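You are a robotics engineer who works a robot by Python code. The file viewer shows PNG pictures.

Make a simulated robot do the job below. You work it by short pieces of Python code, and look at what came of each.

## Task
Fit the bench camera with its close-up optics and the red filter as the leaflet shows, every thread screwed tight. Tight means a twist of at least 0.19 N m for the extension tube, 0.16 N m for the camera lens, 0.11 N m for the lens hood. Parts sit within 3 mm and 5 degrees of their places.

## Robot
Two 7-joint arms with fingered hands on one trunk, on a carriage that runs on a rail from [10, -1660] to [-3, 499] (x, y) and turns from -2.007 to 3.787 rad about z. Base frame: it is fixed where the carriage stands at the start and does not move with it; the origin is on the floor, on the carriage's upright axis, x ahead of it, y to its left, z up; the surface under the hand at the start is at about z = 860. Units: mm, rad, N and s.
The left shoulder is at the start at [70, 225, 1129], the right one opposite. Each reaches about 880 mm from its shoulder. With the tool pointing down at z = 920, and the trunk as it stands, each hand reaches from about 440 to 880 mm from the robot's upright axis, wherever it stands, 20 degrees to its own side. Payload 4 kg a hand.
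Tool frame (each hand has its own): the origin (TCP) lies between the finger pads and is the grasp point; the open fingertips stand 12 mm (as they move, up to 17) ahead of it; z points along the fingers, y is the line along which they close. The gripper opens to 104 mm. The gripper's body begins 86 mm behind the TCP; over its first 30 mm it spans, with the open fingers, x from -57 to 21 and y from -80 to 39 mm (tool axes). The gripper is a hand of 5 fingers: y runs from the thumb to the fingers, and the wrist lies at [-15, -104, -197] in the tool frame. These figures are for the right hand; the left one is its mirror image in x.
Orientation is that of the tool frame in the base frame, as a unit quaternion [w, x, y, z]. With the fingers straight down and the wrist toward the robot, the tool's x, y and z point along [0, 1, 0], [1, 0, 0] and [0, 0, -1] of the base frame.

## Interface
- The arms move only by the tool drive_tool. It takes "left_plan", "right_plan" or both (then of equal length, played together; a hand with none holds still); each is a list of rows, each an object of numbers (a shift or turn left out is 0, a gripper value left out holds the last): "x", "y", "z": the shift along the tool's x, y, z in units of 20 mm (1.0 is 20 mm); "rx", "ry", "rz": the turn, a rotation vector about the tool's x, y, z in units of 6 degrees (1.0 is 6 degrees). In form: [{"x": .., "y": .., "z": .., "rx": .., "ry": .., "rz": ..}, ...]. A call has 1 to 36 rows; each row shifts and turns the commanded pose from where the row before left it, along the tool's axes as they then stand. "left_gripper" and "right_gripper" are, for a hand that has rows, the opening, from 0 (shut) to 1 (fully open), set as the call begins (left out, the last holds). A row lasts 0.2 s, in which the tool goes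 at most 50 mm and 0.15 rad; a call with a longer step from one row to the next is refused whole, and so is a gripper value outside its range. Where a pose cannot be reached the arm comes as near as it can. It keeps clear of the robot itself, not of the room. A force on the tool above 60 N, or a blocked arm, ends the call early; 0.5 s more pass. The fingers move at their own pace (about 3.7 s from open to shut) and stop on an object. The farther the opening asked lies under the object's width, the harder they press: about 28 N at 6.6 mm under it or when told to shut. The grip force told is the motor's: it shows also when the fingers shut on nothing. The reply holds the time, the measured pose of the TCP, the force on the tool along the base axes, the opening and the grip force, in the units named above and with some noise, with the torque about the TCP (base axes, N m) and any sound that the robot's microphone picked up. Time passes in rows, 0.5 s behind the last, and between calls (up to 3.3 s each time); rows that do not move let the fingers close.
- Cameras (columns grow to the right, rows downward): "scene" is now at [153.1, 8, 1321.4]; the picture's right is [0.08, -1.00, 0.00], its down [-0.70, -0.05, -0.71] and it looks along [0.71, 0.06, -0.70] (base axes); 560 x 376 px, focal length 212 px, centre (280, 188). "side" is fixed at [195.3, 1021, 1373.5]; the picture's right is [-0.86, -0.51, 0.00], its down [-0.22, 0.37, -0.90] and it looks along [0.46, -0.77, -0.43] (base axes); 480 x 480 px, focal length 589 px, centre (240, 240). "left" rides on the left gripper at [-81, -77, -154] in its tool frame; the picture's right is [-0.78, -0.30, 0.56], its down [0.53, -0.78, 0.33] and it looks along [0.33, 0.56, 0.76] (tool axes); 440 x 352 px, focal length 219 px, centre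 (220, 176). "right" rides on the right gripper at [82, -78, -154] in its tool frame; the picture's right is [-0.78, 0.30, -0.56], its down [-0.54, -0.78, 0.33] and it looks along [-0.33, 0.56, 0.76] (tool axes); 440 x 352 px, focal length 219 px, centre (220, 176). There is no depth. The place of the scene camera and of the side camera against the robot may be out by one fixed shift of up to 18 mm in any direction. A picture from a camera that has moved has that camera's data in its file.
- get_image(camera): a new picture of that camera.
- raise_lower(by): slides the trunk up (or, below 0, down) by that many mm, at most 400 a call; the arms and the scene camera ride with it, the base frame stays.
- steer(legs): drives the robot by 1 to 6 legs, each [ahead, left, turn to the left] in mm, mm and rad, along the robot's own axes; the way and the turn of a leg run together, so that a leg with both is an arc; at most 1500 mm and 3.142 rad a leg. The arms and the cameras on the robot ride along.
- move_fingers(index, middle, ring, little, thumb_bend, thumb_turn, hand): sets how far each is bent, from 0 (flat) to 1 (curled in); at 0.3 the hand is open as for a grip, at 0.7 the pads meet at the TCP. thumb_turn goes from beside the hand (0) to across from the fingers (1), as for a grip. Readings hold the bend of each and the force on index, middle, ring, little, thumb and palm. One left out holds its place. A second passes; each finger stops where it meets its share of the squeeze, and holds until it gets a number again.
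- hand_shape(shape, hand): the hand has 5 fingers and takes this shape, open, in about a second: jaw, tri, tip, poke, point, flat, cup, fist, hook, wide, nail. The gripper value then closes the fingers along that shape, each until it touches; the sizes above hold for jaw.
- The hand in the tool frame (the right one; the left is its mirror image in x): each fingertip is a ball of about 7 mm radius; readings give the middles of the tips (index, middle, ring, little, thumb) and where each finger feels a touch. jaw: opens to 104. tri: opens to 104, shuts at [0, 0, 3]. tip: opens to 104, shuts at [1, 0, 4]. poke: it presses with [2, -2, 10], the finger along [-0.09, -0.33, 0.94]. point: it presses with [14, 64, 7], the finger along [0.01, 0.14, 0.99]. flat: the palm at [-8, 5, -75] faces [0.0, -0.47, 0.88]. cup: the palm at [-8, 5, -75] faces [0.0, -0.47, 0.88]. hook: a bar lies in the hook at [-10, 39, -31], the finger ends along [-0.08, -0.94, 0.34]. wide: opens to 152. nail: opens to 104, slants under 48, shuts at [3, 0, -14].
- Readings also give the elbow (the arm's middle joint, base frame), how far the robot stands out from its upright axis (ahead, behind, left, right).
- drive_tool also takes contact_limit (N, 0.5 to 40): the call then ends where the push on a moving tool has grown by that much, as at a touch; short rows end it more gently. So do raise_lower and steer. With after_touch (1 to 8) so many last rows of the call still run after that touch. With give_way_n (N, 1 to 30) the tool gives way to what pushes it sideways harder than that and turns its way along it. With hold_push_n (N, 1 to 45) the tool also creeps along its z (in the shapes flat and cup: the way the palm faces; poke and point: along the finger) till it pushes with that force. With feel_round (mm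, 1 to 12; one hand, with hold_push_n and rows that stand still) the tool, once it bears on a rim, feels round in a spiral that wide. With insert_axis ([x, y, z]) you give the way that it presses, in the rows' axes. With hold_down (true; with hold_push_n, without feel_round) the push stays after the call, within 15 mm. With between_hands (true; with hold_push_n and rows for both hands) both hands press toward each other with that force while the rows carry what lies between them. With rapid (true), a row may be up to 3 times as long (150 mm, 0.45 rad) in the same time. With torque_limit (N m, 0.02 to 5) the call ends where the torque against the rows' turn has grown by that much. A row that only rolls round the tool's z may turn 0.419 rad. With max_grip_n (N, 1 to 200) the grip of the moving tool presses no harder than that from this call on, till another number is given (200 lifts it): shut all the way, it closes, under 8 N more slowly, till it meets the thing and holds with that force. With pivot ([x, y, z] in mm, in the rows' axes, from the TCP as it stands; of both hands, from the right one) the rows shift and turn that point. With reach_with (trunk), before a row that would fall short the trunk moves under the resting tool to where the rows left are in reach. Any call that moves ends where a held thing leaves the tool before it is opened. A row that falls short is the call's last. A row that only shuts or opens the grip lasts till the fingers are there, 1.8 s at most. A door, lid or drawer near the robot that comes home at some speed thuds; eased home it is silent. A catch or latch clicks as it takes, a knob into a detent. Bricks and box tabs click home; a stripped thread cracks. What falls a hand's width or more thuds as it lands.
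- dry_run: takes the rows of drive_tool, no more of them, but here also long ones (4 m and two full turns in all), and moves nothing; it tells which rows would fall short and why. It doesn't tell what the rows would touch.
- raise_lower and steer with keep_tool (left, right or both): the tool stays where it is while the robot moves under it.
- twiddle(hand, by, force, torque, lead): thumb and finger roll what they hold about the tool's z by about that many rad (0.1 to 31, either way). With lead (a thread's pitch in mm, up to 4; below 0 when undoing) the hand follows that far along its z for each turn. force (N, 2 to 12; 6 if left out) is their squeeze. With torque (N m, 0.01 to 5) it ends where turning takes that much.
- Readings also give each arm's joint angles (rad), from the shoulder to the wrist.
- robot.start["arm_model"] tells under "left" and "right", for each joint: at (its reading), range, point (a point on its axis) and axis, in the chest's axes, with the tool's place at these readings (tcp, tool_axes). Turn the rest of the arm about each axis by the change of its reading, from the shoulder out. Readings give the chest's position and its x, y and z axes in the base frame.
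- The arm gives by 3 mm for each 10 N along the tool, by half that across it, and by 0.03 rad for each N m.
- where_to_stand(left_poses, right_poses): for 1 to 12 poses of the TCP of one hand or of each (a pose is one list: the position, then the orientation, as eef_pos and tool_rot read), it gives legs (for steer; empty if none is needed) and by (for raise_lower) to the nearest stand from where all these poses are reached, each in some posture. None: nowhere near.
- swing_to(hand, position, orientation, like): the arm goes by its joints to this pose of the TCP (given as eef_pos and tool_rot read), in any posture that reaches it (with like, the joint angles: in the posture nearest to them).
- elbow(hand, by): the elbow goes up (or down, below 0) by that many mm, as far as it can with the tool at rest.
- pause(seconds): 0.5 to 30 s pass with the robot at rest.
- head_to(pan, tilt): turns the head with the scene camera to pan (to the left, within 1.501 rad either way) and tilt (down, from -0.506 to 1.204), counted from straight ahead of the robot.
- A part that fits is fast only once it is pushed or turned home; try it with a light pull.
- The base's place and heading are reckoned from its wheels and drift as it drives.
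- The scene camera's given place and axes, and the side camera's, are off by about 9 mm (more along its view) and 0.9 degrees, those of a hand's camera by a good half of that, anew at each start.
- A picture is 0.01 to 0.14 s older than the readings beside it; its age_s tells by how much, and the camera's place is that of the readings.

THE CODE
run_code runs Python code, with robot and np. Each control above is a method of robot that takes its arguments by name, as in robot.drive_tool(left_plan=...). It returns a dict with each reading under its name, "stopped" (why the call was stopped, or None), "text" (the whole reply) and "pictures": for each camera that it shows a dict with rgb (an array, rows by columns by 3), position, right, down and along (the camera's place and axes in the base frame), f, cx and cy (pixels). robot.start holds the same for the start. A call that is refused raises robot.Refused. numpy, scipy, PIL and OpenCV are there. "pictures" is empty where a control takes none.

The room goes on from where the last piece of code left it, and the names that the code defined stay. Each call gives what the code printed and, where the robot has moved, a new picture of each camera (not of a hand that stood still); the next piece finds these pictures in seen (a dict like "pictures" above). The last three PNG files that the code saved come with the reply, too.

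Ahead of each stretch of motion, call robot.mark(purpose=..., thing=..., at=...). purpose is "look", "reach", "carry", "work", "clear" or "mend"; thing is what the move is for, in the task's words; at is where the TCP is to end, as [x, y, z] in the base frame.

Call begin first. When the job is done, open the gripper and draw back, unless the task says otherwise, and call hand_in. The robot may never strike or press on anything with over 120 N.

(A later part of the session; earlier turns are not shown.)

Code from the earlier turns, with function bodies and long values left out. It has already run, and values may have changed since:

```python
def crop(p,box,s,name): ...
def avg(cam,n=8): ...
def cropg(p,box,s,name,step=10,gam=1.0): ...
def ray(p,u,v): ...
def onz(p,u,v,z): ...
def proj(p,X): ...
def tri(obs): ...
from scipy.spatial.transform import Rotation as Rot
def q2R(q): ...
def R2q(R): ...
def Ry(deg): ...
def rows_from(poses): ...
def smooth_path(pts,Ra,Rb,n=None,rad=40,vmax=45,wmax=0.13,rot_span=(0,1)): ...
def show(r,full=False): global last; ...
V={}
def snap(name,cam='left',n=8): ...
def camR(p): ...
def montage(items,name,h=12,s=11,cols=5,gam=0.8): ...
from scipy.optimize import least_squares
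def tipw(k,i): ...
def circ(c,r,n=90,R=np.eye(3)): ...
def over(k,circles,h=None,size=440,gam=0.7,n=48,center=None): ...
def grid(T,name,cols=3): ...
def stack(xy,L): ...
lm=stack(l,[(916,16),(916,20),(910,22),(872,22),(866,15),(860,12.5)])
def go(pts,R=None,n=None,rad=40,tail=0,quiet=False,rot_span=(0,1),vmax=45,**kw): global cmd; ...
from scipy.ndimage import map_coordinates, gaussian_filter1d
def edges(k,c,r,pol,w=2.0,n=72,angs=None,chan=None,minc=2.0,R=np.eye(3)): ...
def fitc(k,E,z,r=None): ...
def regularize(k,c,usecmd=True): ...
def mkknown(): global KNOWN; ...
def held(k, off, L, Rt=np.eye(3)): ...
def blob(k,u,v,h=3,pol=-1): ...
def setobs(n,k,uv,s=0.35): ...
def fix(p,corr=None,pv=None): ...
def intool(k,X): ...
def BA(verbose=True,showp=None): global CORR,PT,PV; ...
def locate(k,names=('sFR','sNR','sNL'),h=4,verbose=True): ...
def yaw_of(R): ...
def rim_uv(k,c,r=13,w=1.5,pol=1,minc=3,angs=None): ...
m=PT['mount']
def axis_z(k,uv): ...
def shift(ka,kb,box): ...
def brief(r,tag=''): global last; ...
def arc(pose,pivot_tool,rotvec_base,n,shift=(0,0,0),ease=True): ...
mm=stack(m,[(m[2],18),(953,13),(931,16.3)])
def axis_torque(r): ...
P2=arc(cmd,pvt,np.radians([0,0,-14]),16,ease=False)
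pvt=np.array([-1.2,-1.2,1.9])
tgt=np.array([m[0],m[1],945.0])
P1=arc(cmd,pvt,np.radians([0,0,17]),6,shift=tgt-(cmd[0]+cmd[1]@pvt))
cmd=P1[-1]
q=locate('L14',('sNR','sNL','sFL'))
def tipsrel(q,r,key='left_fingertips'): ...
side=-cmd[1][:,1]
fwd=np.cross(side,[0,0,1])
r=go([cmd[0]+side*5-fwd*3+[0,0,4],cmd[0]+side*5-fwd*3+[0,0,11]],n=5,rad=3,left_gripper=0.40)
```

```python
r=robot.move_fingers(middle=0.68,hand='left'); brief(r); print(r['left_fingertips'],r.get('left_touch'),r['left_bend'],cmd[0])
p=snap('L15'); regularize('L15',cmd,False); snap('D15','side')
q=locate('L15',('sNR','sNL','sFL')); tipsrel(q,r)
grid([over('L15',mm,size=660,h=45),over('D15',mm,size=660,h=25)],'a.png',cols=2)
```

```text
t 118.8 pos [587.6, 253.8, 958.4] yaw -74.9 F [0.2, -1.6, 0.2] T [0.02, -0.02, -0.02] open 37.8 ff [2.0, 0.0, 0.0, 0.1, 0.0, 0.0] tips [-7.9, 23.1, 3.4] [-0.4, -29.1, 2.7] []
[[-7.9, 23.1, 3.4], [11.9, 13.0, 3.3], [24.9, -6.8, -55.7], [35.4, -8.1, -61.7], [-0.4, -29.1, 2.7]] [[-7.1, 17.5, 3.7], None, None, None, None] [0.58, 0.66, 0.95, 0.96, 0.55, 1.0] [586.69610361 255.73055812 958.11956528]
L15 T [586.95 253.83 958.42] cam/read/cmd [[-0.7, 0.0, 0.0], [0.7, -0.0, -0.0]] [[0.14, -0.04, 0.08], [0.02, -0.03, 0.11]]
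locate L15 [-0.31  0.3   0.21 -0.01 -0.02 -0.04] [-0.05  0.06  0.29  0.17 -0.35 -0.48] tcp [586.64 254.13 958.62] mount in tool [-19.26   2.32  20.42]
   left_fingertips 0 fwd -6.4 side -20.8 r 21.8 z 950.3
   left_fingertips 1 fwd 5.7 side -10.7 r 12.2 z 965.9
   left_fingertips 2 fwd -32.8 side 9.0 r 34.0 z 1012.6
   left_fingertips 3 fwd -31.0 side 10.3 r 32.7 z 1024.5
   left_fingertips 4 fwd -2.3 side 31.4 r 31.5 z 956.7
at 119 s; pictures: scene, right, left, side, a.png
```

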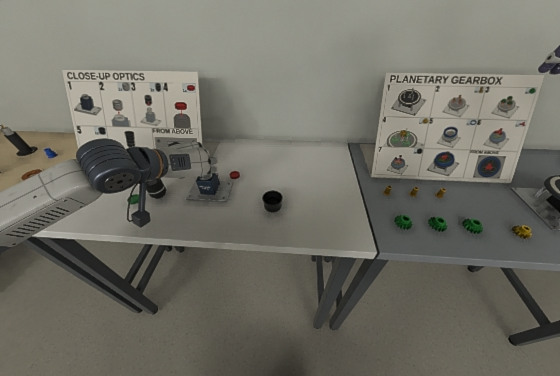

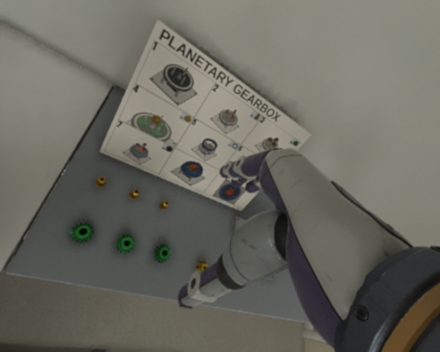

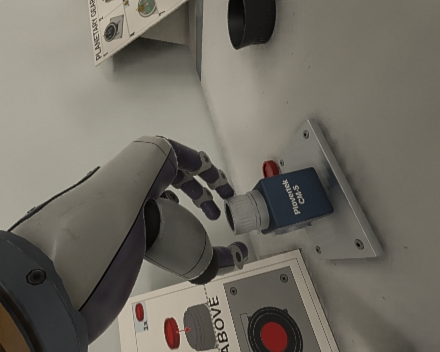

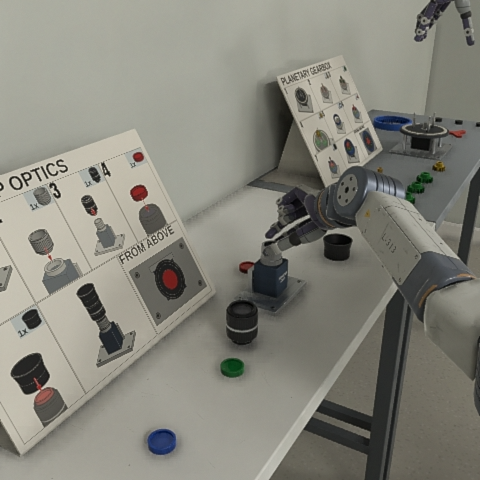

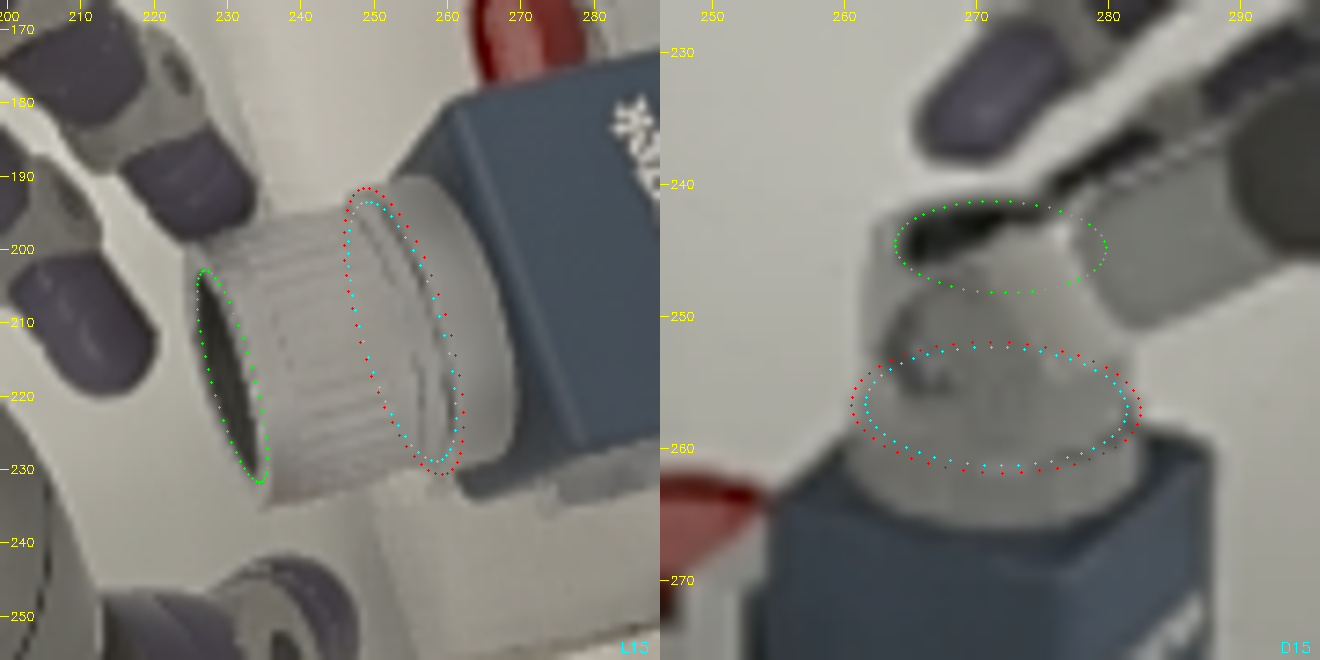

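```python
def Rlean(yaw,al): return Rot.from_euler('z',yaw+90,degrees=True).as_matrix()@Rot.from_euler('y',-al,degrees=True).as_matrix()@Ry(-90)
q=fix(V['L15']); cmd=(q['tcp']+[0,0.8,0],q['R'].copy())
pvt=np.array([0.3,-1.2,2.5]); tgt=np.array([m[0],m[1],944.0])
rv=Rot.from_matrix(Rlean(-72,40)@cmd[1].T).as_rotvec()
P1=arc(cmd,pvt,rv,6,shift=tgt-(cmd[0]+cmd[1]@pvt))
robot.mark(purpose='work',thing='extension tube',at=P1[-1][0].round(1).tolist())
r=robot.drive_tool(left_plan=[dict(x=0.0)]*4+rows_from(P1),left_gripper=0.45); cmd=P1[-1]; brief(r); print(r['left_fingertips'],cmd[0])
p=snap('L16'); regularize('L16',cmd); snap('D16','side')
q=locate('L16',('sNR','sNL','sFL')); tipsrel(q,r); print('pinch point',q['tcp']+q['R']@pvt,tgt)
grid([over('L16',mm,size=660,h=45),over('D16',mm,size=660,h=25)],'a.png',cols=2)
```

```text
t 121.3 pos [590.0, 251.8, 945.0] yaw -72.0 F [0.3, -0.2, 0.8] T [0.0, 0.04, 0.01] open 47.2 ff [0.1, 0.0, 0.0, 0.0, 0.0, 0.1] tips [-8.9, 31.2, 3.9] [0.5, -30.9, 2.7] []
[[-8.9, 31.2, 3.9], [7.2, 31.0, 3.8], [24.9, -6.8, -55.7], [35.4, -8.1, -61.7], [0.5, -30.9, 2.7]] [589.93059366 251.32506791 945.72227482]
L16 T [589.92 251.17 945.07] cam/read/cmd [[-0.1, -0.8, -0.6], [0.1, 0.6, -0.1], [0.0, 0.2, 0.7]] [[-0.05, -0.04, -0.21], [-0.03, -0.14, -0.02]]
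locate L16 [ 0.17  0.57  0.29  0.01 -0.03 -0.04] [ 0.03  0.09  0.2   0.1  -0.52 -0.24] tcp [590.09 251.74 945.36] mount in tool [-8.14 -0.87 12.08]
   left_fingertips 0 fwd -5.8 side -32.1 r 32.6 z 936.7
   left_fingertips 1 fwd 6.4 side -31.9 r 32.5 z 947.1
   left_fingertips 2 fwd -18.4 side 6.0 r 19.3 z 1004.0
   left_fingertips 3 fwd -14.2 side 7.3 r 16.0 z 1015.4
   left_fingertips 4 fwd 0.5 side 30.0 r 30.0 z 943.6
pinch point [591.47328272 253.44339186 943.6391883 ] [591.3066571  253.03393269 944.        ]
at 121 s; pictures: scene, left, side, a.png
```

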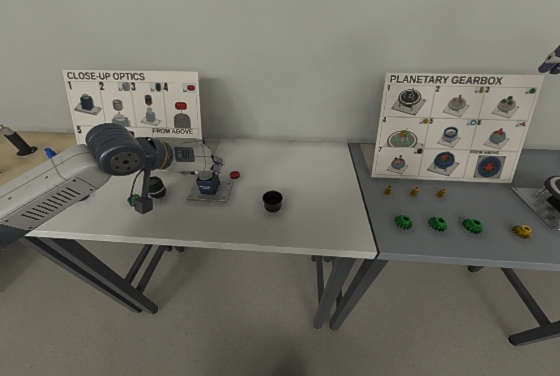

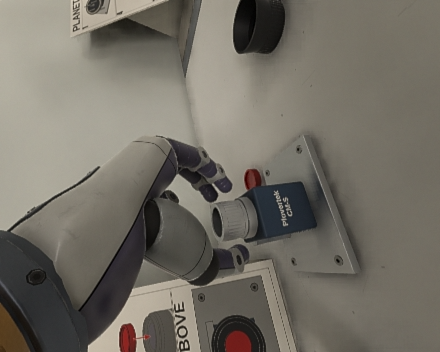

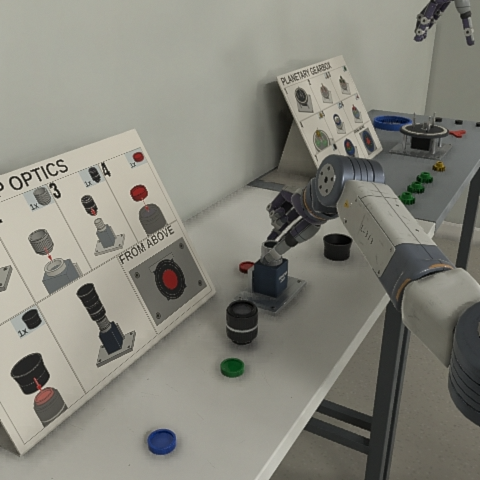

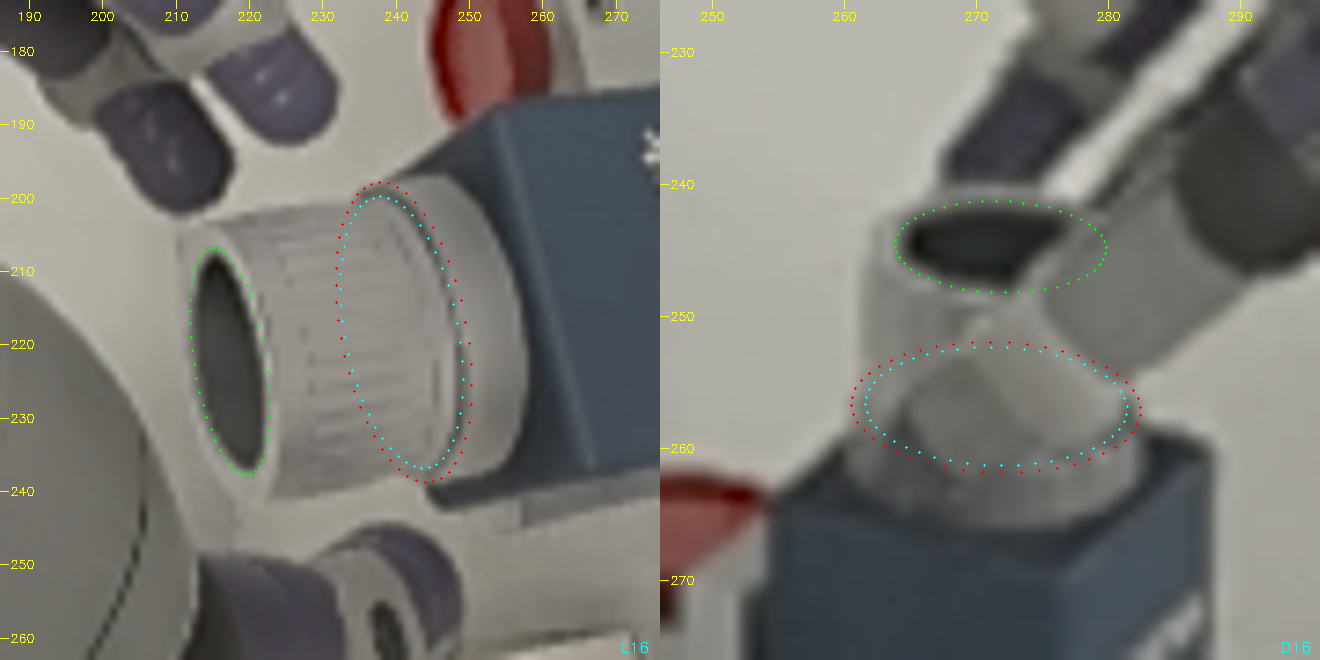

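```python
P1=arc(cmd,pvt,[0,0,0],1,shift=[0,0,3.0])
r=robot.drive_tool(left_plan=rows_from(P1)+[dict(x=0.0)]*5,left_gripper=0.0,max_grip_n=22); cmd=P1[-1]; brief(r,'grip'); print(r['left_fingertips'],axis_torque(r))
p=snap('L17'); regularize('L17',cmd,False); q=locate('L17',('sNR','sNL','sFL')); tipsrel(q,r); tipsrel(q,r,'left_touch')
```

```text
grip t 123.0 pos [589.7, 252.6, 946.2] yaw -72.2 F [0.1, 2.6, -0.5] T [-0.03, 0.01, -0.05] open 25.3 ff [10.0, 9.2, 0.0, 0.0, 20.6, 0.0] tips [-8.5, 19.3, 4.0] [0.7, -22.2, 2.9] []
[[-8.5, 19.3, 4.0], [7.9, 18.7, 2.6], [25.7, -6.5, -60.2], [35.8, -6.9, -65.9], [0.7, -22.2, 2.9]] -0.05
L17 T [588.79 252.02 946.83] cam/read/cmd [[-0.9, -0.6, 0.6], [0.9, 0.6, -0.6]] [[-0.08, -0.08, -0.28], [-0.22, -0.06, -0.2]]
locate L17 [ 1.07  0.26 -0.23 -0.02 -0.04 -0.01] [-0.06  0.27  0.51 -0.   -0.57 -0.26] tcp [589.86 252.28 946.6 ] mount in tool [-8.89 -0.33 13.07]
   left_fingertips 0 fwd -5.5 side -19.6 r 20.4 z 938.1
   left_fingertips 1 fwd 6.2 side -18.9 r 19.9 z 949.8
   left_fingertips 2 fwd -20.7 side 6.4 r 21.6 z 1009.2
   left_fingertips 3 fwd -16.6 side 6.8 r 18.0 z 1020.1
   left_fingertips 4 fwd 0.7 side 21.9 r 21.9 z 944.8
   left_touch 0 fwd -5.0 side -15.6 r 16.4 z 938.1
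   left_touch 1 fwd 6.3 side -15.9 r 17.1 z 949.3
   left_touch 4 fwd 0.2 side 16.2 r 16.2 z 945.4
at 123 s; pictures: scene, left, side
```

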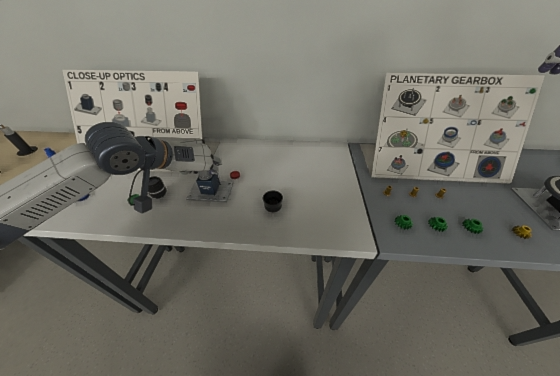

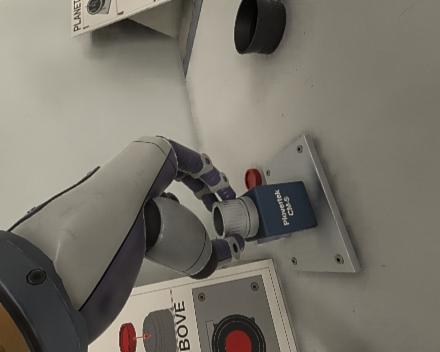

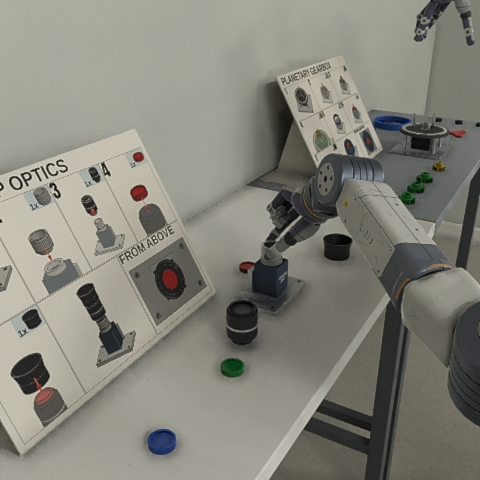

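```python
cmd=(q['tcp'].copy(),q['R'].copy())
pvt=intool('L17',[m[0],m[1],944.5]); print(pvt)
P2=arc(cmd,pvt,np.radians([0,0,-26]),13,ease=False)
r=robot.drive_tool(left_plan=rows_from(P2),torque_limit=0.27); brief(r,'turn'); print(r['left_fingertips'],axis_torque(r))
p=snap('L18'); regularize('L18',cmd,False); q=locate('L18',('sNR','sNL','sFL')); tipsrel(q,r); tipsrel(q,r,'left_touch')
```

```text
[-0.12005936 -0.28093634  2.63595188]
turn t 127.0 pos [590.1, 254.7, 946.8] yaw -88.1 F [1.1, -0.3, 0.8] T [-0.07, 0.01, 0.24] open 24.4 ff [10.8, 11.6, 0.0, 0.1, 20.3, 0.0] tips [-8.5, 20.0, 4.0] [0.0, -18.9, 2.4] ['stopped in row 10 (left hand): the torque grew by the amount asked; the commanded pose is now the measured one']
[[-8.5, 20.0, 4.0], [10.5, 18.3, 3.9], [25.6, -3.6, -65.1], [36.9, -6.0, -71.3], [0.0, -18.9, 2.4]] 0.239
L18 T [589.74 253.26 946.6 ] cam/read/cmd [[-0.4, -1.4, -0.2], [0.4, 1.4, 0.2]] [[0.2, 0.46, -15.83], [0.04, 0.4, -15.83]]
locate L18 [ 0.43  0.4   0.4  -0.02 -0.03 -0.01] [-0.13  0.15  0.61  0.06 -0.4  -0.23] tcp [590.18 253.66 946.99] mount in tool [-9.44  0.66 13.12]
   left_fingertips 0 fwd -5.1 side -19.3 r 20.0 z 938.5
   left_fingertips 1 fwd 9.5 side -17.6 r 20.0 z 950.7
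   left_fingertips 2 fwd -23.0 side 4.3 r 23.4 z 1013.4
   left_fingertips 3 fwd -18.2 side 6.7 r 19.4 z 1025.4
   left_fingertips 4 fwd 0.4 side 19.6 r 19.6 z 945.1
   left_touch 0 fwd -3.4 side -14.9 r 15.3 z 939.0
   left_touch 1 fwd 7.1 side -14.0 r 15.7 z 950.1
   left_touch 4 fwd 0.8 side 17.3 r 17.3 z 944.3
at 127 s; pictures: scene, left, side
```

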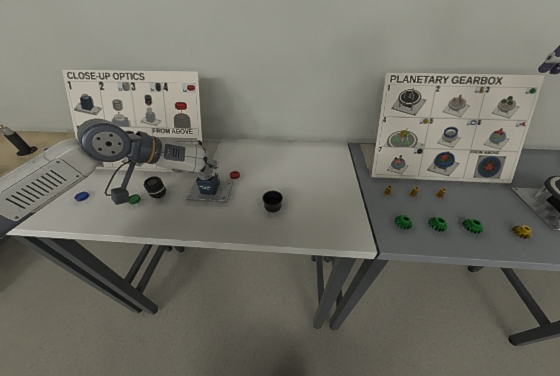

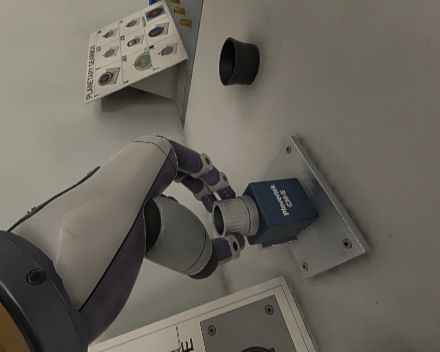

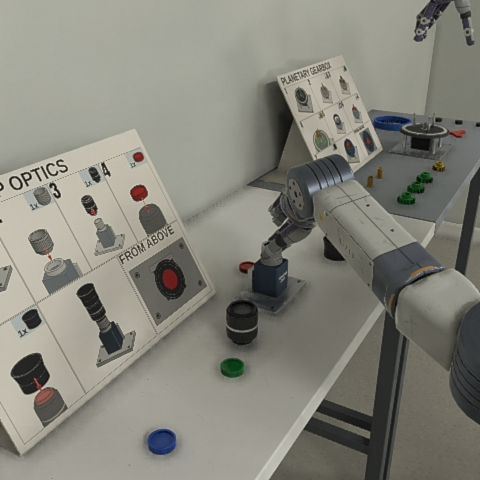

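```python
for i in range(2):
    r=robot.pause(seconds=0.5); brief(r,'hold'); print(axis_torque(r))
```

```text
hold t 127.6 pos [590.5, 254.8, 946.9] yaw -88.3 F [-0.1, -0.4, -0.4] T [-0.06, 0.04, 0.25] open 24.4 ff [11.2, 10.8, 0.0, 0.0, 20.1, 0.1] tips [-8.5, 20.4, 3.3] [1.1, -21.6, 1.8] []
0.251
hold t 128.1 pos [590.5, 254.8, 947.0] yaw -88.3 F [-0.9, -0.8, 0.0] T [-0.07, 0.05, 0.24] open 24.4 ff [11.3, 10.9, 0.1, 0.1, 20.0, 0.1] tips [-8.5, 20.4, 3.3] [1.1, -21.6, 1.8] []
0.241
at 128 s; pictures: scene, side
```

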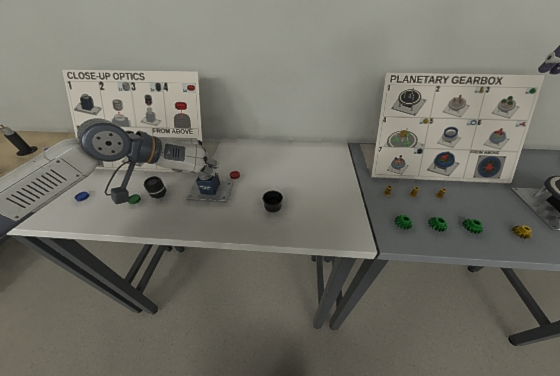

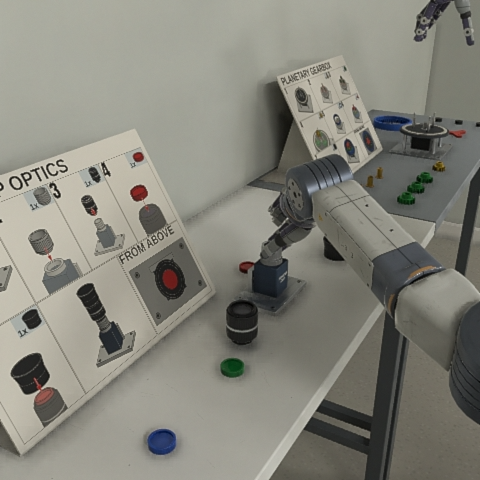

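```python
q=fix(V['L18']); cmd=(q['tcp'].copy(),q['R'].copy()); l=PT['lens']
robot.mark(purpose='clear',thing='extension tube',at=[590.0,254.0,990.0])
r=robot.drive_tool(left_plan=[dict(x=0.0)]*1,left_gripper=0.45); brief(r,'open')
robot.mark(purpose='reach',thing='camera lens',at=[float(l[0]),float(l[1]),900.0])
r=go([cmd[0]+[0,0,50],[l[0],l[1],997],[l[0],l[1],955]],R=Ry(-15),rad=30,n=18,rot_span=(0.1,0.92),left_gripper=0.68)
p=snap('L19'); regularize('L19',cmd); snap('D19','side')
lm=stack(l,[(917,16.5),(917,20),(912,23),(874,23)])
grid([over('L19',lm,size=660,gam=.5),over('L6',lm,size=660,gam=.5),over('D19',lm,size=660,gam=.5),over('D19',mm,size=660)],'a.png',cols=2)
```

```text
open t 129.6 pos [588.7, 253.1, 947.6] yaw -88.6 F [0.0, -0.4, 0.6] T [-0.01, 0.0, 0.03] open 47.1 ff [0.0, 0.0, 0.0, 0.0, 0.1, 0.0] tips [-8.6, 31.1, 3.4] [0.5, -32.3, 3.2] []
Traceback (most recent call last):
  File "code40", line 6, in <module>
    r=go([cmd[0]+[0,0,50],[l[0],l[1],997],[l[0],l[1],955]],R=Ry(-15),rad=30,n=18,rot_span=(0.1,0.92),left_gripper=0.68)
  File "code11", line 7, in go
    r=robot.drive_tool(left_plan=rows,**kw); cmd=P_[-1]
Refused: row 9 steps farther than a row can; nothing moved
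at 130 s; pictures: scene, left, side
```

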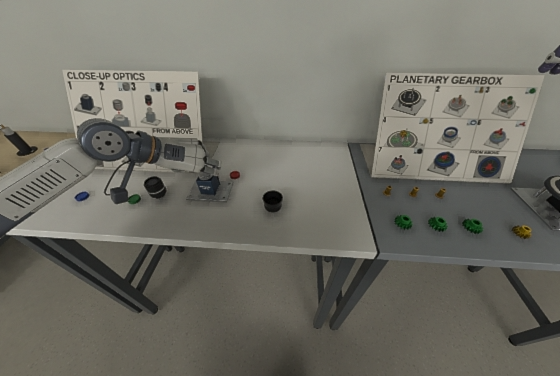

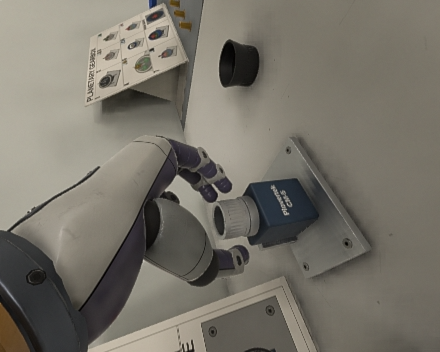

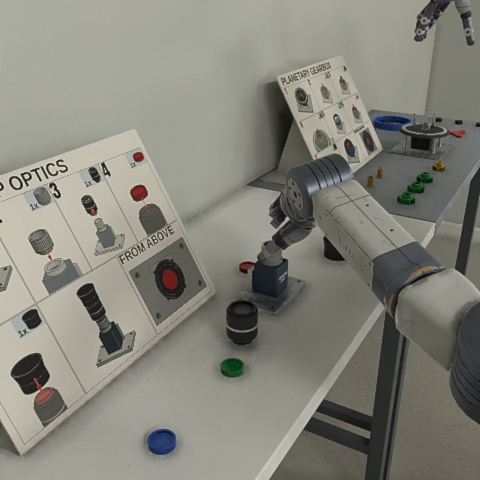

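```python
p=snap('L18b'); regularize('L18b',cmd,False); q=locate('L18b',('sNR','sNL','sFL')); cmd=(q['tcp'].copy(),q['R'].copy())
r=go([cmd[0]+[0,0,50],[l[0],l[1],997],[l[0],l[1],955]],R=Ry(-15),rad=30,n=21,rot_span=(0.1,0.92),left_gripper=0.68)
p=snap('L19'); regularize('L19',cmd); snap('D19','side')
lm=stack(l,[(917,16.5),(917,20),(912,23),(874,23)])
grid([over('L19',lm,size=660,gam=.5),over('L6',lm,size=660,gam=.5),over('D19',lm,size=660,gam=.5),over('D19',mm,size=660)],'a.png',cols=2)
```

```text
L18b T [589.08 253.05 947.73] cam/read/cmd [[0.4, -0.0, 0.1], [-0.4, 0.0, -0.1]] [[0.18, -0.09, -0.56], [-0.01, -0.09, -0.45]]
locate L18b [-0.05  0.46  0.27 -0.   -0.02 -0.06] [-0.04  0.05  0.39  0.24 -0.63 -0.57] tcp [589.03 253.52 948.  ] mount in tool [-9.22  0.55 14.6 ]
clock: 134.3
left_eef_pos: [563.8, 397.6, 953.0]
left_tool_rot: [-0.002, 0.793, 0.61, 0.001]
left_contact_force: [0.1, -0.6, 0.0]
left_torque: [0.02, 0.01, 0.04]
left_opening: 69.9
left_grasp_force: 0.0
left_bend: [0.43, 0.43, 0.95, 0.96, 0.43, 0.99]
left_finger forces: [0.0, 0.1, 0.0, 0.0, 0.0, 0.1]
left_fingertips: [[-9.8, 42.1, 4.5], [9.3, 42.0, 3.8], [24.8, -7.3, -54.5], [36.0, -7.8, -62.1], [-0.6, -43.7, 3.0]]
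left_joint angles: [0.958, 1.26, -0.754, 1.765, 1.335, -1.19, 0.161]
left joints allow a turn about the tool's z of: [2.793, -3.142]
chest position: [-1.0, 0.0, 1128.1]
stopped None cmd [562.9 397.1 955. ] err [ 0.9  0.5 -2. ]
L19 T [563.52 397.42 953.88] cam/read/cmd [[0.4, 0.2, -0.2], [0.3, 0.2, -0.9], [-0.7, -0.3, 1.1]] [[0.15, 0.14, -0.06], [0.25, 0.05, 0.14]]
at 134 s; pictures: scene, left, side, a.png
```

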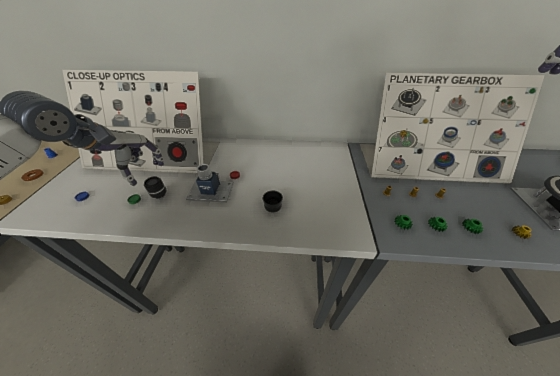

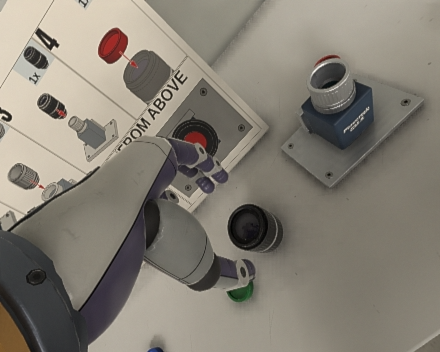

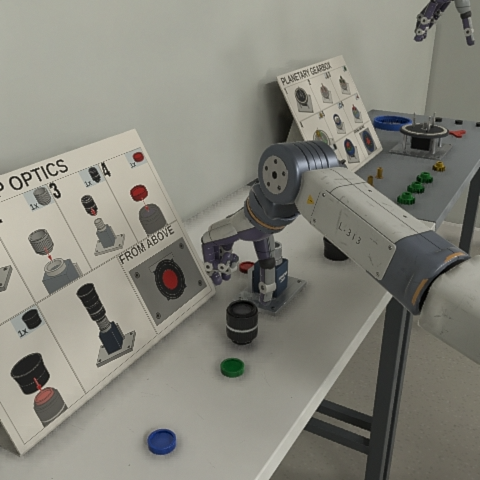

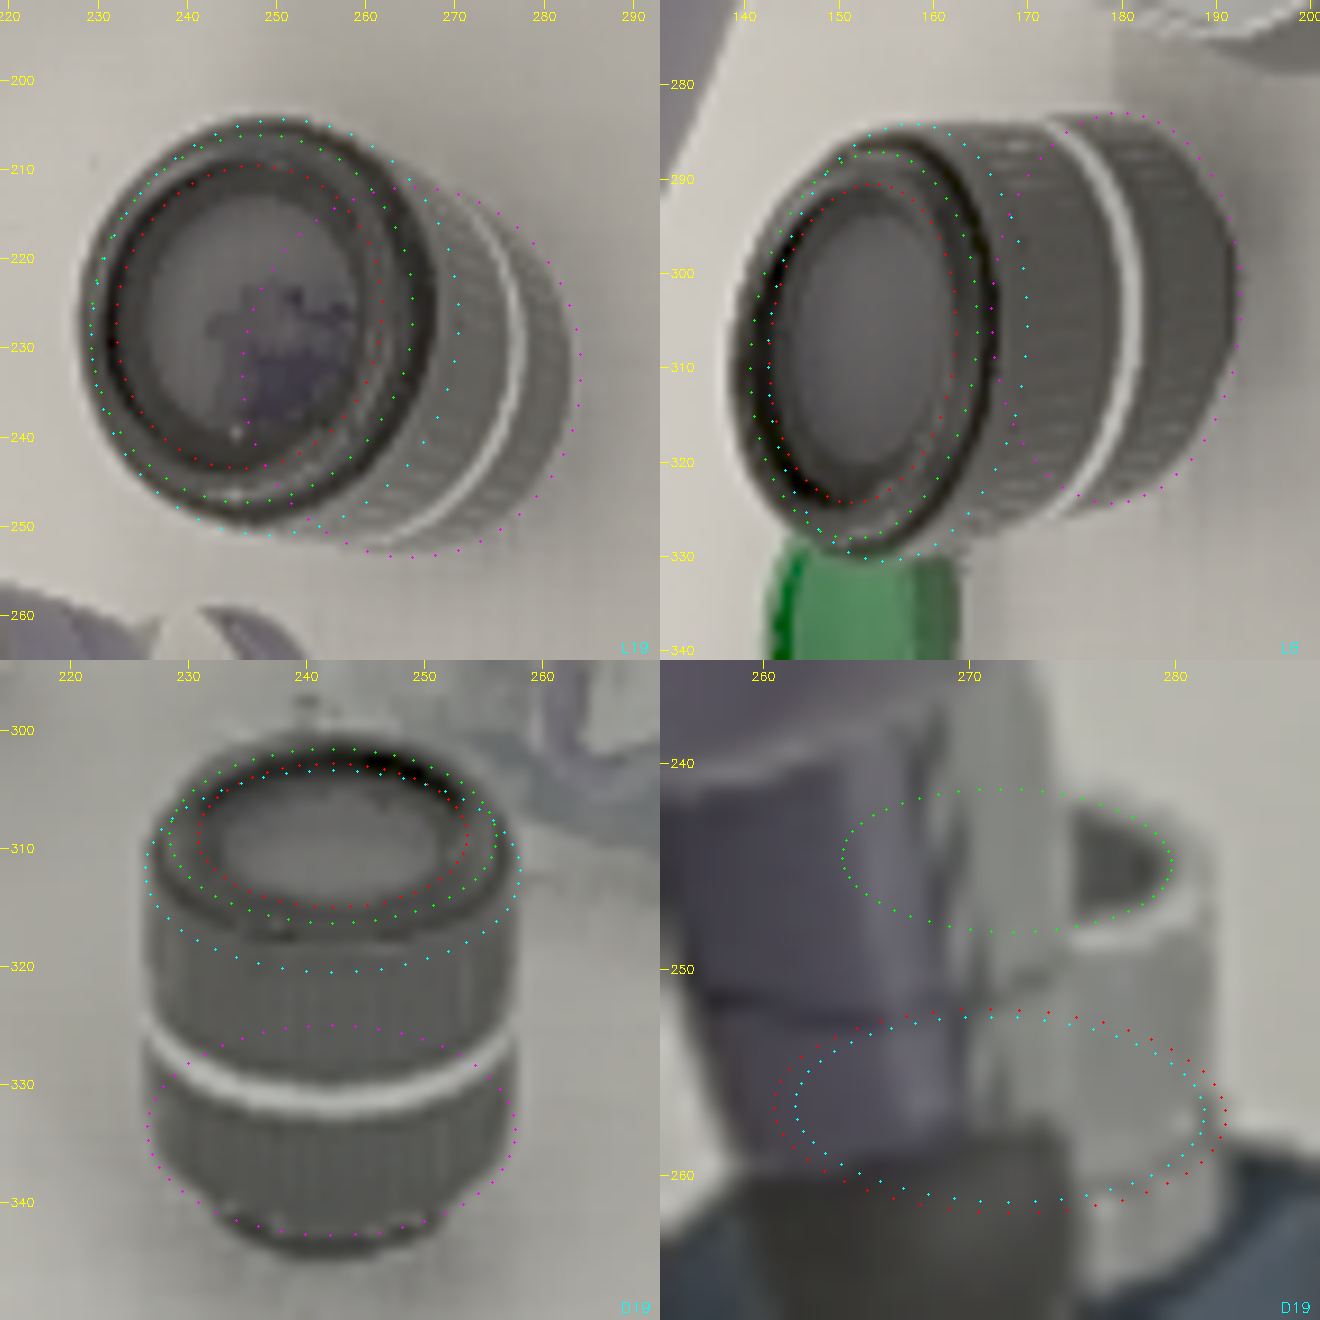

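```python
q=locate('L19',('sNR','sNL','sFL'))
def ridge(k,c,r,w=4,half=65,R=np.eye(3),minc=20):
    q=fix(V[k]); g=q['fl'].mean(2); d=q['position']-c; a0=np.degrees(np.arctan2(d[1],d[0])); out=[]
    zs=np.linspace(-w,w,61)
    for a in np.arange(a0-half,a0+half+1,4):
        X=np.array(c)+r*np.array([np.cos(np.radians(a)),np.sin(np.radians(a)),0]); uv=proj(q,X+zs[:,None]*[0,0,1])
        v=map_coordinates(g,[uv[:,1]-.5,uv[:,0]-.5],order=3); b=max(v[:8].mean(),v[-8:].mean())
        if v.max()-b<minc: continue
        wv=np.clip(v-(b+0.4*(v.max()-b)),0,None); out.append((uv*wv[:,None]).sum(0)/wv.sum())
    return np.array(out)
def fitmulti(Es,c0,r0,fixr=None):
    Q={k:fix(V[k]) for k in Es}
    def f(x):
        o=[]
        for k,E in Es.items():
            C=proj(Q[k],circ(x[:3],fixr or x[3],720)); 
            for e in E:
                i=np.argmin(((C-e)**2).sum(1)); tt=C[(i+1)%720]-C[i-1]; nn=np.array([-tt[1],tt[0]])/np.linalg.norm(tt); o.append((e-C[i])@nn)
        return np.r_[o,(x[3]-r0)*0.5]
    s=least_squares(f,np.r_[c0,r0],loss='soft_l1',f_scale=0.2,diff_step=1e-5); return s.x.round(2),np.median(np.abs(s.fun)).round(3),{k:len(E) for k,E in Es.items()}
cb=np.array([l[0],l[1],891.5])
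Es={k:ridge(k,cb,23,w=6) for k in('L19','L6','L5','D19')}
print(fitmulti(Es,cb,23))
for k in Es: print(k,fitc(k,Es[k],fitmulti(Es,cb,23)[0][2],r=23))
```

```text
locate L19 [-0.26 -0.43  0.45 -0.01 -0.01 -0.02] [-0.02 -0.01  0.03  0.3  -0.   -0.5 ] tcp [563.26 396.99 954.32] mount in tool [-131.84   64.37   23.12]
(array([562.93, 397.61, 893.87,  23.12]), np.float64(0.081), {'L19': 24, 'L6': 33, 'L5': 31, 'D19': 33})
L19 (array([563.12421669, 396.9085695 , 893.87      ]), 23, np.float64(0.036981577053992964), 24)
L6 (array([562.96482885, 397.44393947, 893.87      ]), 23, np.float64(0.04827584464472778), 33)
L5 (array([562.82179475, 397.69919806, 893.87      ]), 23, np.float64(0.04692446959211338), 31)
D19 (array([562.66343481, 397.79162646, 893.87      ]), 23, np.float64(0.09314614353179707), 33)
at 134 s; pictures: none, as the robot has not moved
```

```python
cmd=(q['tcp'].copy(),q['R'].copy())
lc=np.array([563.05,397.1,893.87])
tg=np.array([lc[0],lc[1],904.0])-Ry(-15)@np.array([-0.2,-0.6,0])
r=go([tg],R=Ry(-15),n=7)
p=snap('L20'); regularize('L20',cmd); q=locate('L20',('sNR','sNL','sFL'))
E=ridge('L20',lc,23,w=5); f=fitc('L20',E,lc[2],r=23.1); print(f,intool('L20',f[0]))
```

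```text
clock: 136.1
left_eef_pos: [562.5, 396.9, 904.4]
left_tool_rot: [0.001, 0.793, 0.609, -0.002]
left_contact_force: [-0.9, 0.3, -0.8]
left_torque: [0.01, -0.01, -0.01]
left_opening: 69.9
left_grasp_force: 0.1
left_bend: [0.43, 0.43, 0.95, 0.96, 0.43, 0.99]
left_finger forces: [0.1, 0.0, 0.0, 0.1, 0.1, 0.0]
left_fingertips: [[-9.8, 42.1, 4.5], [9.3, 42.0, 3.8], [24.8, -7.3, -54.5], [36.0, -7.8, -62.1], [-0.6, -43.7, 3.0]]
left_joint angles: [0.888, 1.278, -0.831, 1.761, 1.309, -1.042, 0.168]
left joints allow a turn about the tool's z of: [2.793, -2.967]
chest position: [-1.0, -0.1, 1128.3]
stopped None cmd [563.7 397.1 904. ] err [-1.2 -0.2  0.4]
L20 T [563.33 396.84 904.23] cam/read/cmd [[0.5, -0.4, 0.1], [-0.8, 0.1, 0.2], [0.4, 0.3, -0.2]] [[-0.33, 0.09, -0.02], [-0.23, 0.11, 0.05]]
locate L20 [-0.13 -0.22  0.31  0.02 -0.03 -0.02] [-0.01  0.1   0.21  0.13 -0.23 -0.79] tcp [563.2  396.63 904.54] mount in tool [-131.49   64.35  -25.93]
(array([563.29740715, 397.25629536, 893.87      ]), 23.1, np.float64(0.02290497545399539), 32) [ 0.66526952 -0.07099103 10.6650097 ]
at 136 s; pictures: scene, left, side
```

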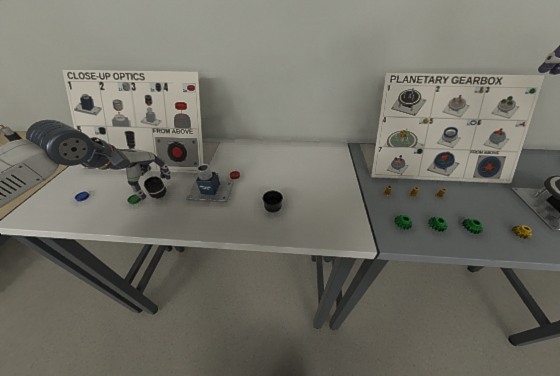

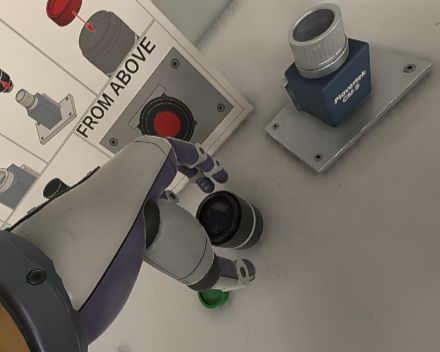

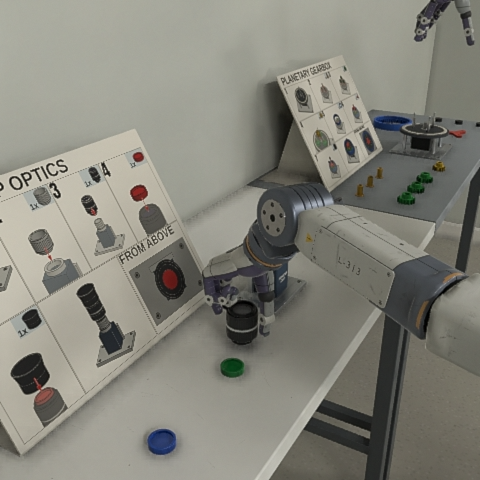

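```python
cmd=(q['tcp'].copy(),q['R'].copy())
r=go([cmd[0]+cmd[1]@np.array([0.7,0,0])],R=Ry(-15),n=1,tail=5,left_gripper=0.0,max_grip_n=10)
p=snap('L21'); regularize('L21',cmd); q=locate('L21',('sNR','sNL','sFL')); snap('D21','side')
def lens_meas(k,band,top):
    E=ridge(k,band,23,w=5,half=50); f=fitc(k,E,band[2],r=23.1)
    q=fix(V[k]); d=q['position']-top; a0=np.degrees(np.arctan2(d[1],d[0]))
    E2=edges(k,top,17,+1,w=1.5,angs=np.arange(a0+80,a0+281,5),minc=1.5); f2=fitc(k,E2,top[2],r=17)
    print(k,'band',f[0].round(2),f[2].round(2),f[3],intool(k,f[0]).round(2),'top',f2[0].round(2),f2[2].round(2),f2[3],intool(k,f2[0]).round(2))
    return f[0],f2[0]
for k in('L19','L20','L21'): lens_meas(k,lc,np.array([lc[0],lc[1],917.0]))
lm=stack(lc,[(917,17),(893.9,23.1),(874,23)])
grid([over('L20',lm,size=660,gam=.5),over('L21',lm,size=660,gam=.5),over('D19',lm,size=660,gam=.5),over('D21',lm,size=660,gam=.5)],'a.png',cols=2)
```

```text
clock: 137.8
left_eef_pos: [563.1, 398.0, 902.8]
left_tool_rot: [-0.001, 0.793, 0.61, 0.0]
left_contact_force: [-0.4, -0.4, -0.4]
left_mean force: [0.13, -0.06, 0.34]
left_torque: [-0.01, 0.03, 0.04]
left_opening: 39.0
left_grasp_force: 8.1
left_bend: [0.55, 0.56, 0.96, 0.97, 0.54, 1.0]
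left_finger forces: [2.6, 3.8, 0.1, 0.1, 6.6, 0.0]
left_fingertips: [[-9.5, 25.8, 4.2], [7.7, 24.8, 3.7], [25.0, -7.3, -57.4], [35.8, -8.3, -64.4], [0.4, -29.8, 3.0]]
left_touch: [[-7.8, 20.8, 4.4], [7.0, 20.7, 4.5], -, -, [0.0, -24.6, 3.4]]
left_joint angles: [0.892, 1.276, -0.833, 1.761, 1.302, -1.047, 0.168]
left joints allow a turn about the tool's z of: [2.793, -2.967]
chest position: [-1.0, 0.1, 1128.3]
stopped None cmd [563.4 397.3 904.5] err [-0.3  0.7 -1.7]
L21 T [563.33 397.63 904.02] cam/read/cmd [[0.2, -0.1, 0.7], [-0.2, 0.4, -1.2], [0.1, -0.3, 0.5]] [[0.23, 0.26, -0.12], [0.09, 0.07, 0.14]]
locate L21 [ 0.24 -0.02 -0.67  0.04 -0.02 -0.03] [-0.03  0.12  0.06  0.11 -0.02 -0.6 ] tcp [563.56 397.61 903.35] mount in tool [-132.38   64.21  -27.93]
L19 band [563.21 396.99 893.87] 0.04 26 [-1.300e-01  3.000e-02  6.045e+01] top [564.15 397.71 917.  ] 0.1 41 [ 0.86  0.72 37.32]
L20 band [563.31 397.26 893.87] 0.03 26 [ 0.67 -0.06 10.66] top [564.07 396.7  917.  ] 0.39 28 [  0.26   0.83 -12.46]
L21 band [561.93 397.3  893.87] 0.04 22 [-0.74 -1.48  9.48] top [563.33 398.   917.  ] 0.18 37 [  0.35  -0.36 -13.65]
at 138 s; pictures: scene, left, side, a.png
```

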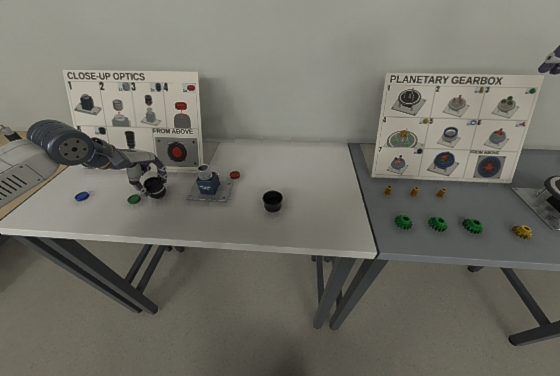

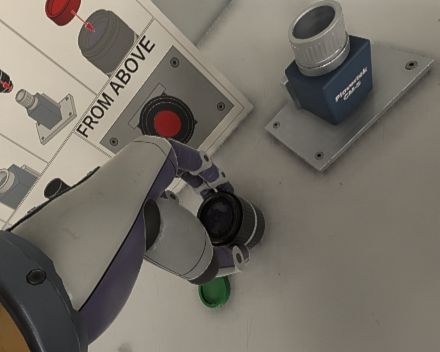

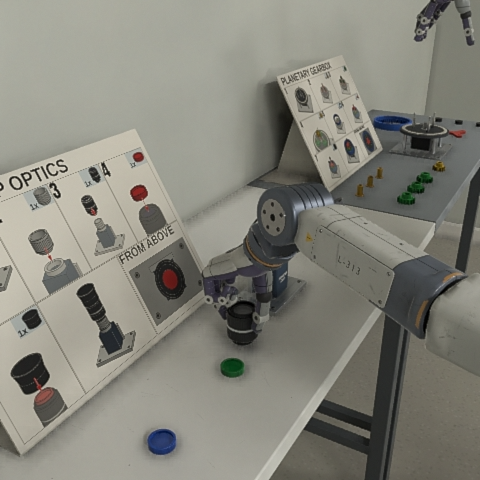

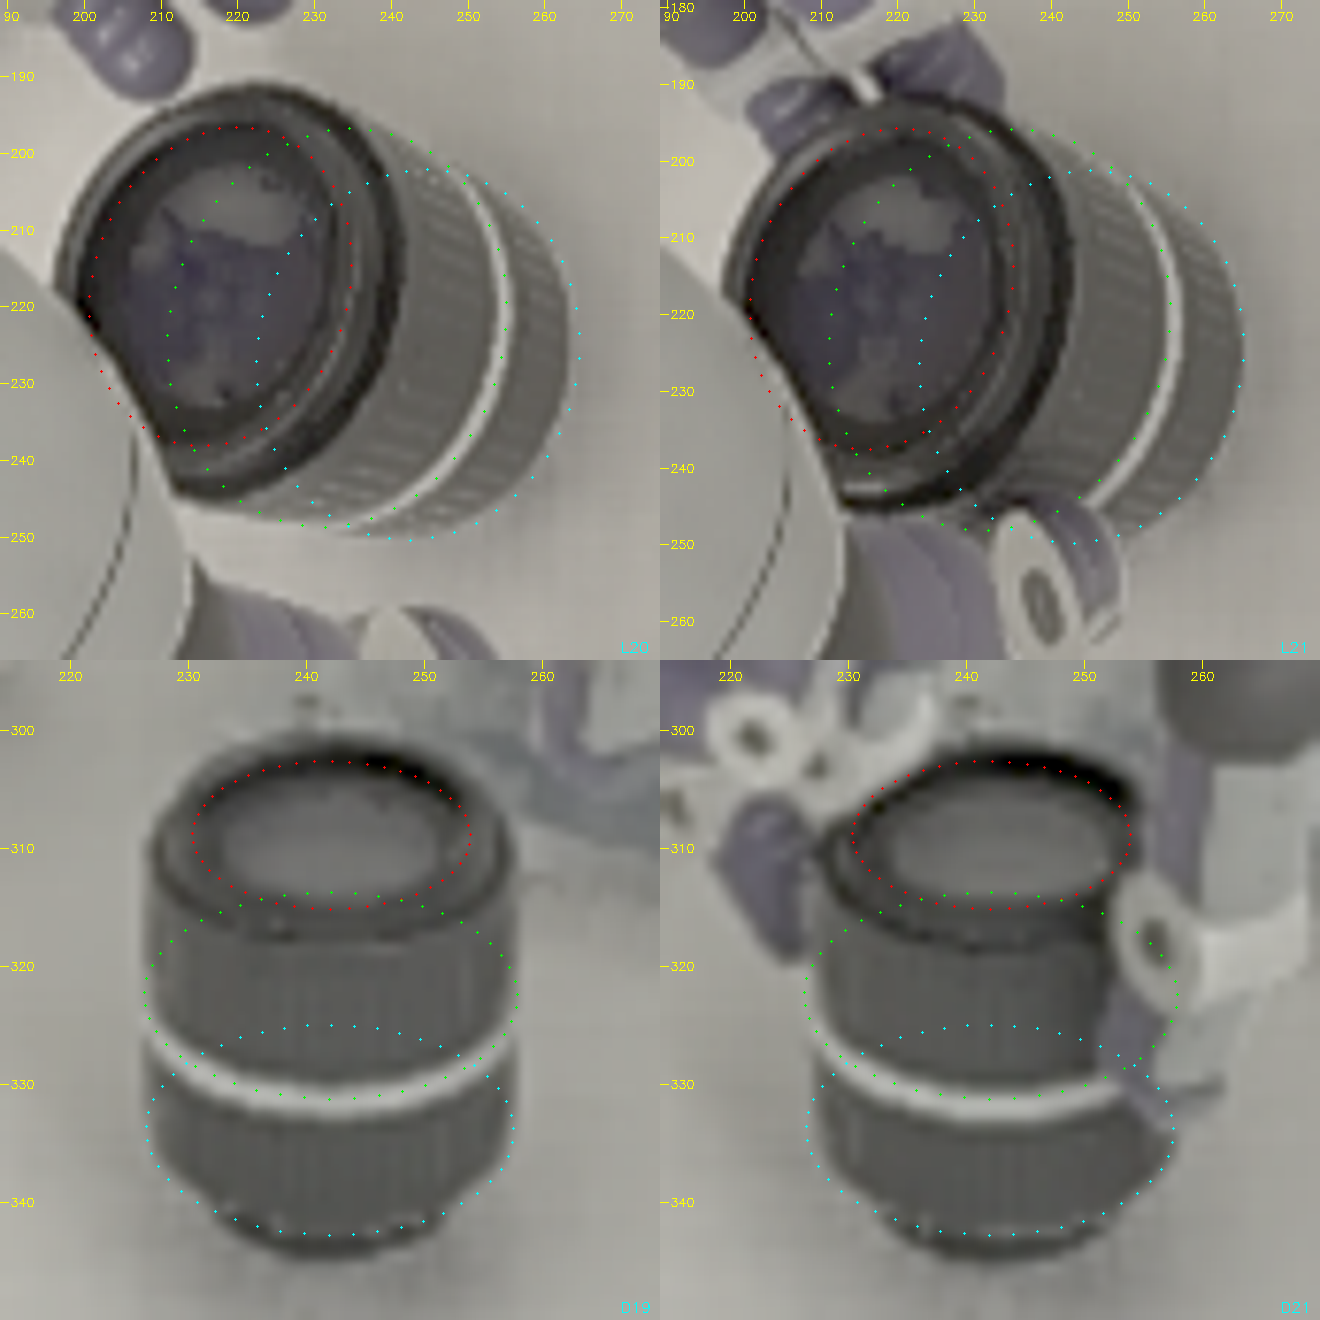

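```python
cmd=(q['tcp'].copy(),q['R'].copy())
offL=np.array([-0.6,-1.4,0]); zb_tool=9.5
Rn=Ry(60); tg=np.array([m[0],m[1],1008.0])-Rn@offL
robot.mark(purpose='carry',thing='camera lens',at=[float(tg[0]),float(tg[1]),995.0])
r=go([cmd[0]+[0,0,125],tg+[0,0,20],tg],R=Rn,rad=55,n=22,rot_span=(0.12,0.95))
p=snap('L22'); regularize('L22',cmd); snap('D22','side'); snap('S22','scene')
for n in('sNR','sNL','sFL','sFR'):
    uv=proj(fix(V['L22']),PT[n])[0]; b=blob('L22',*uv,h=4); print(n,uv.round(1),b)
def held(k,off,L,Rt=np.eye(3)):
    q=fix(V[k]); return [(q['tcp']+q['R']@(np.array(off)+Rt@np.array([0,0,z])),r,q['R']@Rt) for z,r in L]
mm=stack(m,[(953,12.7),(953,16)])
hh=held('L22',offL+[0,0,zb_tool],[(-23.1,17),(0,23.1),(28.5,15.5),(33.2,12.5)])
grid([over('L22',mm+hh,size=660,gam=.5),over('D22',mm+hh,size=660,gam=.5),over('S22',mm+hh,size=660,gam=.5)],'a.png',cols=2)
```

```text
clock: 142.6
left_eef_pos: [592.2, 254.1, 1008.8]
left_tool_rot: [0.002, 0.258, 0.966, -0.004]
left_contact_force: [0.0, 0.2, -0.8]
left_torque: [0.03, -0.01, 0.01]
left_opening: 37.7
left_grasp_force: 10.4
left_bend: [0.56, 0.56, 1.0, 1.0, 0.55, 1.0]
left_finger forces: [3.9, 5.3, 0.0, 0.0, 9.5, 0.0]
left_fingertips: [[-9.1, 25.3, 4.0], [9.6, 25.2, 4.0], [25.3, -4.1, -66.3], [36.9, -6.3, -70.8], [-0.1, -29.9, 3.7]]
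left_touch: [[-6.8, 19.5, 4.5], [7.9, 19.9, 3.6], -, -, [-0.2, -24.8, 2.8]]
left_joint angles: [1.705, 0.703, -1.522, 1.7, 1.08, -1.948, 1.899]
left joints allow a turn about the tool's z of: [4.189, -1.571]
chest position: [0.8, -0.5, 1128.4]
stopped None cmd [ 591.5  254.5 1008. ] err [ 0.7 -0.4  0.8]
L22 T [ 591.63  254.29 1008.87] cam/read/cmd [[-0.4, -0.1, 0.9], [0.6, -0.2, -0.1], [-0.1, 0.3, -0.9]] [[-0.38, -0.07, -0.19], [-0.5, -0.1, 0.09]]
sNR [303.2 284.3] (303.54, 284.75)
sNL [243.7 236. ] (236.09, 241.55)
sFL [265.1 201.7] (264.83, 202.16)
sFR [329.6 241.8] (329.59, 242.48)
at 143 s; pictures: scene, left, side, a.png
```

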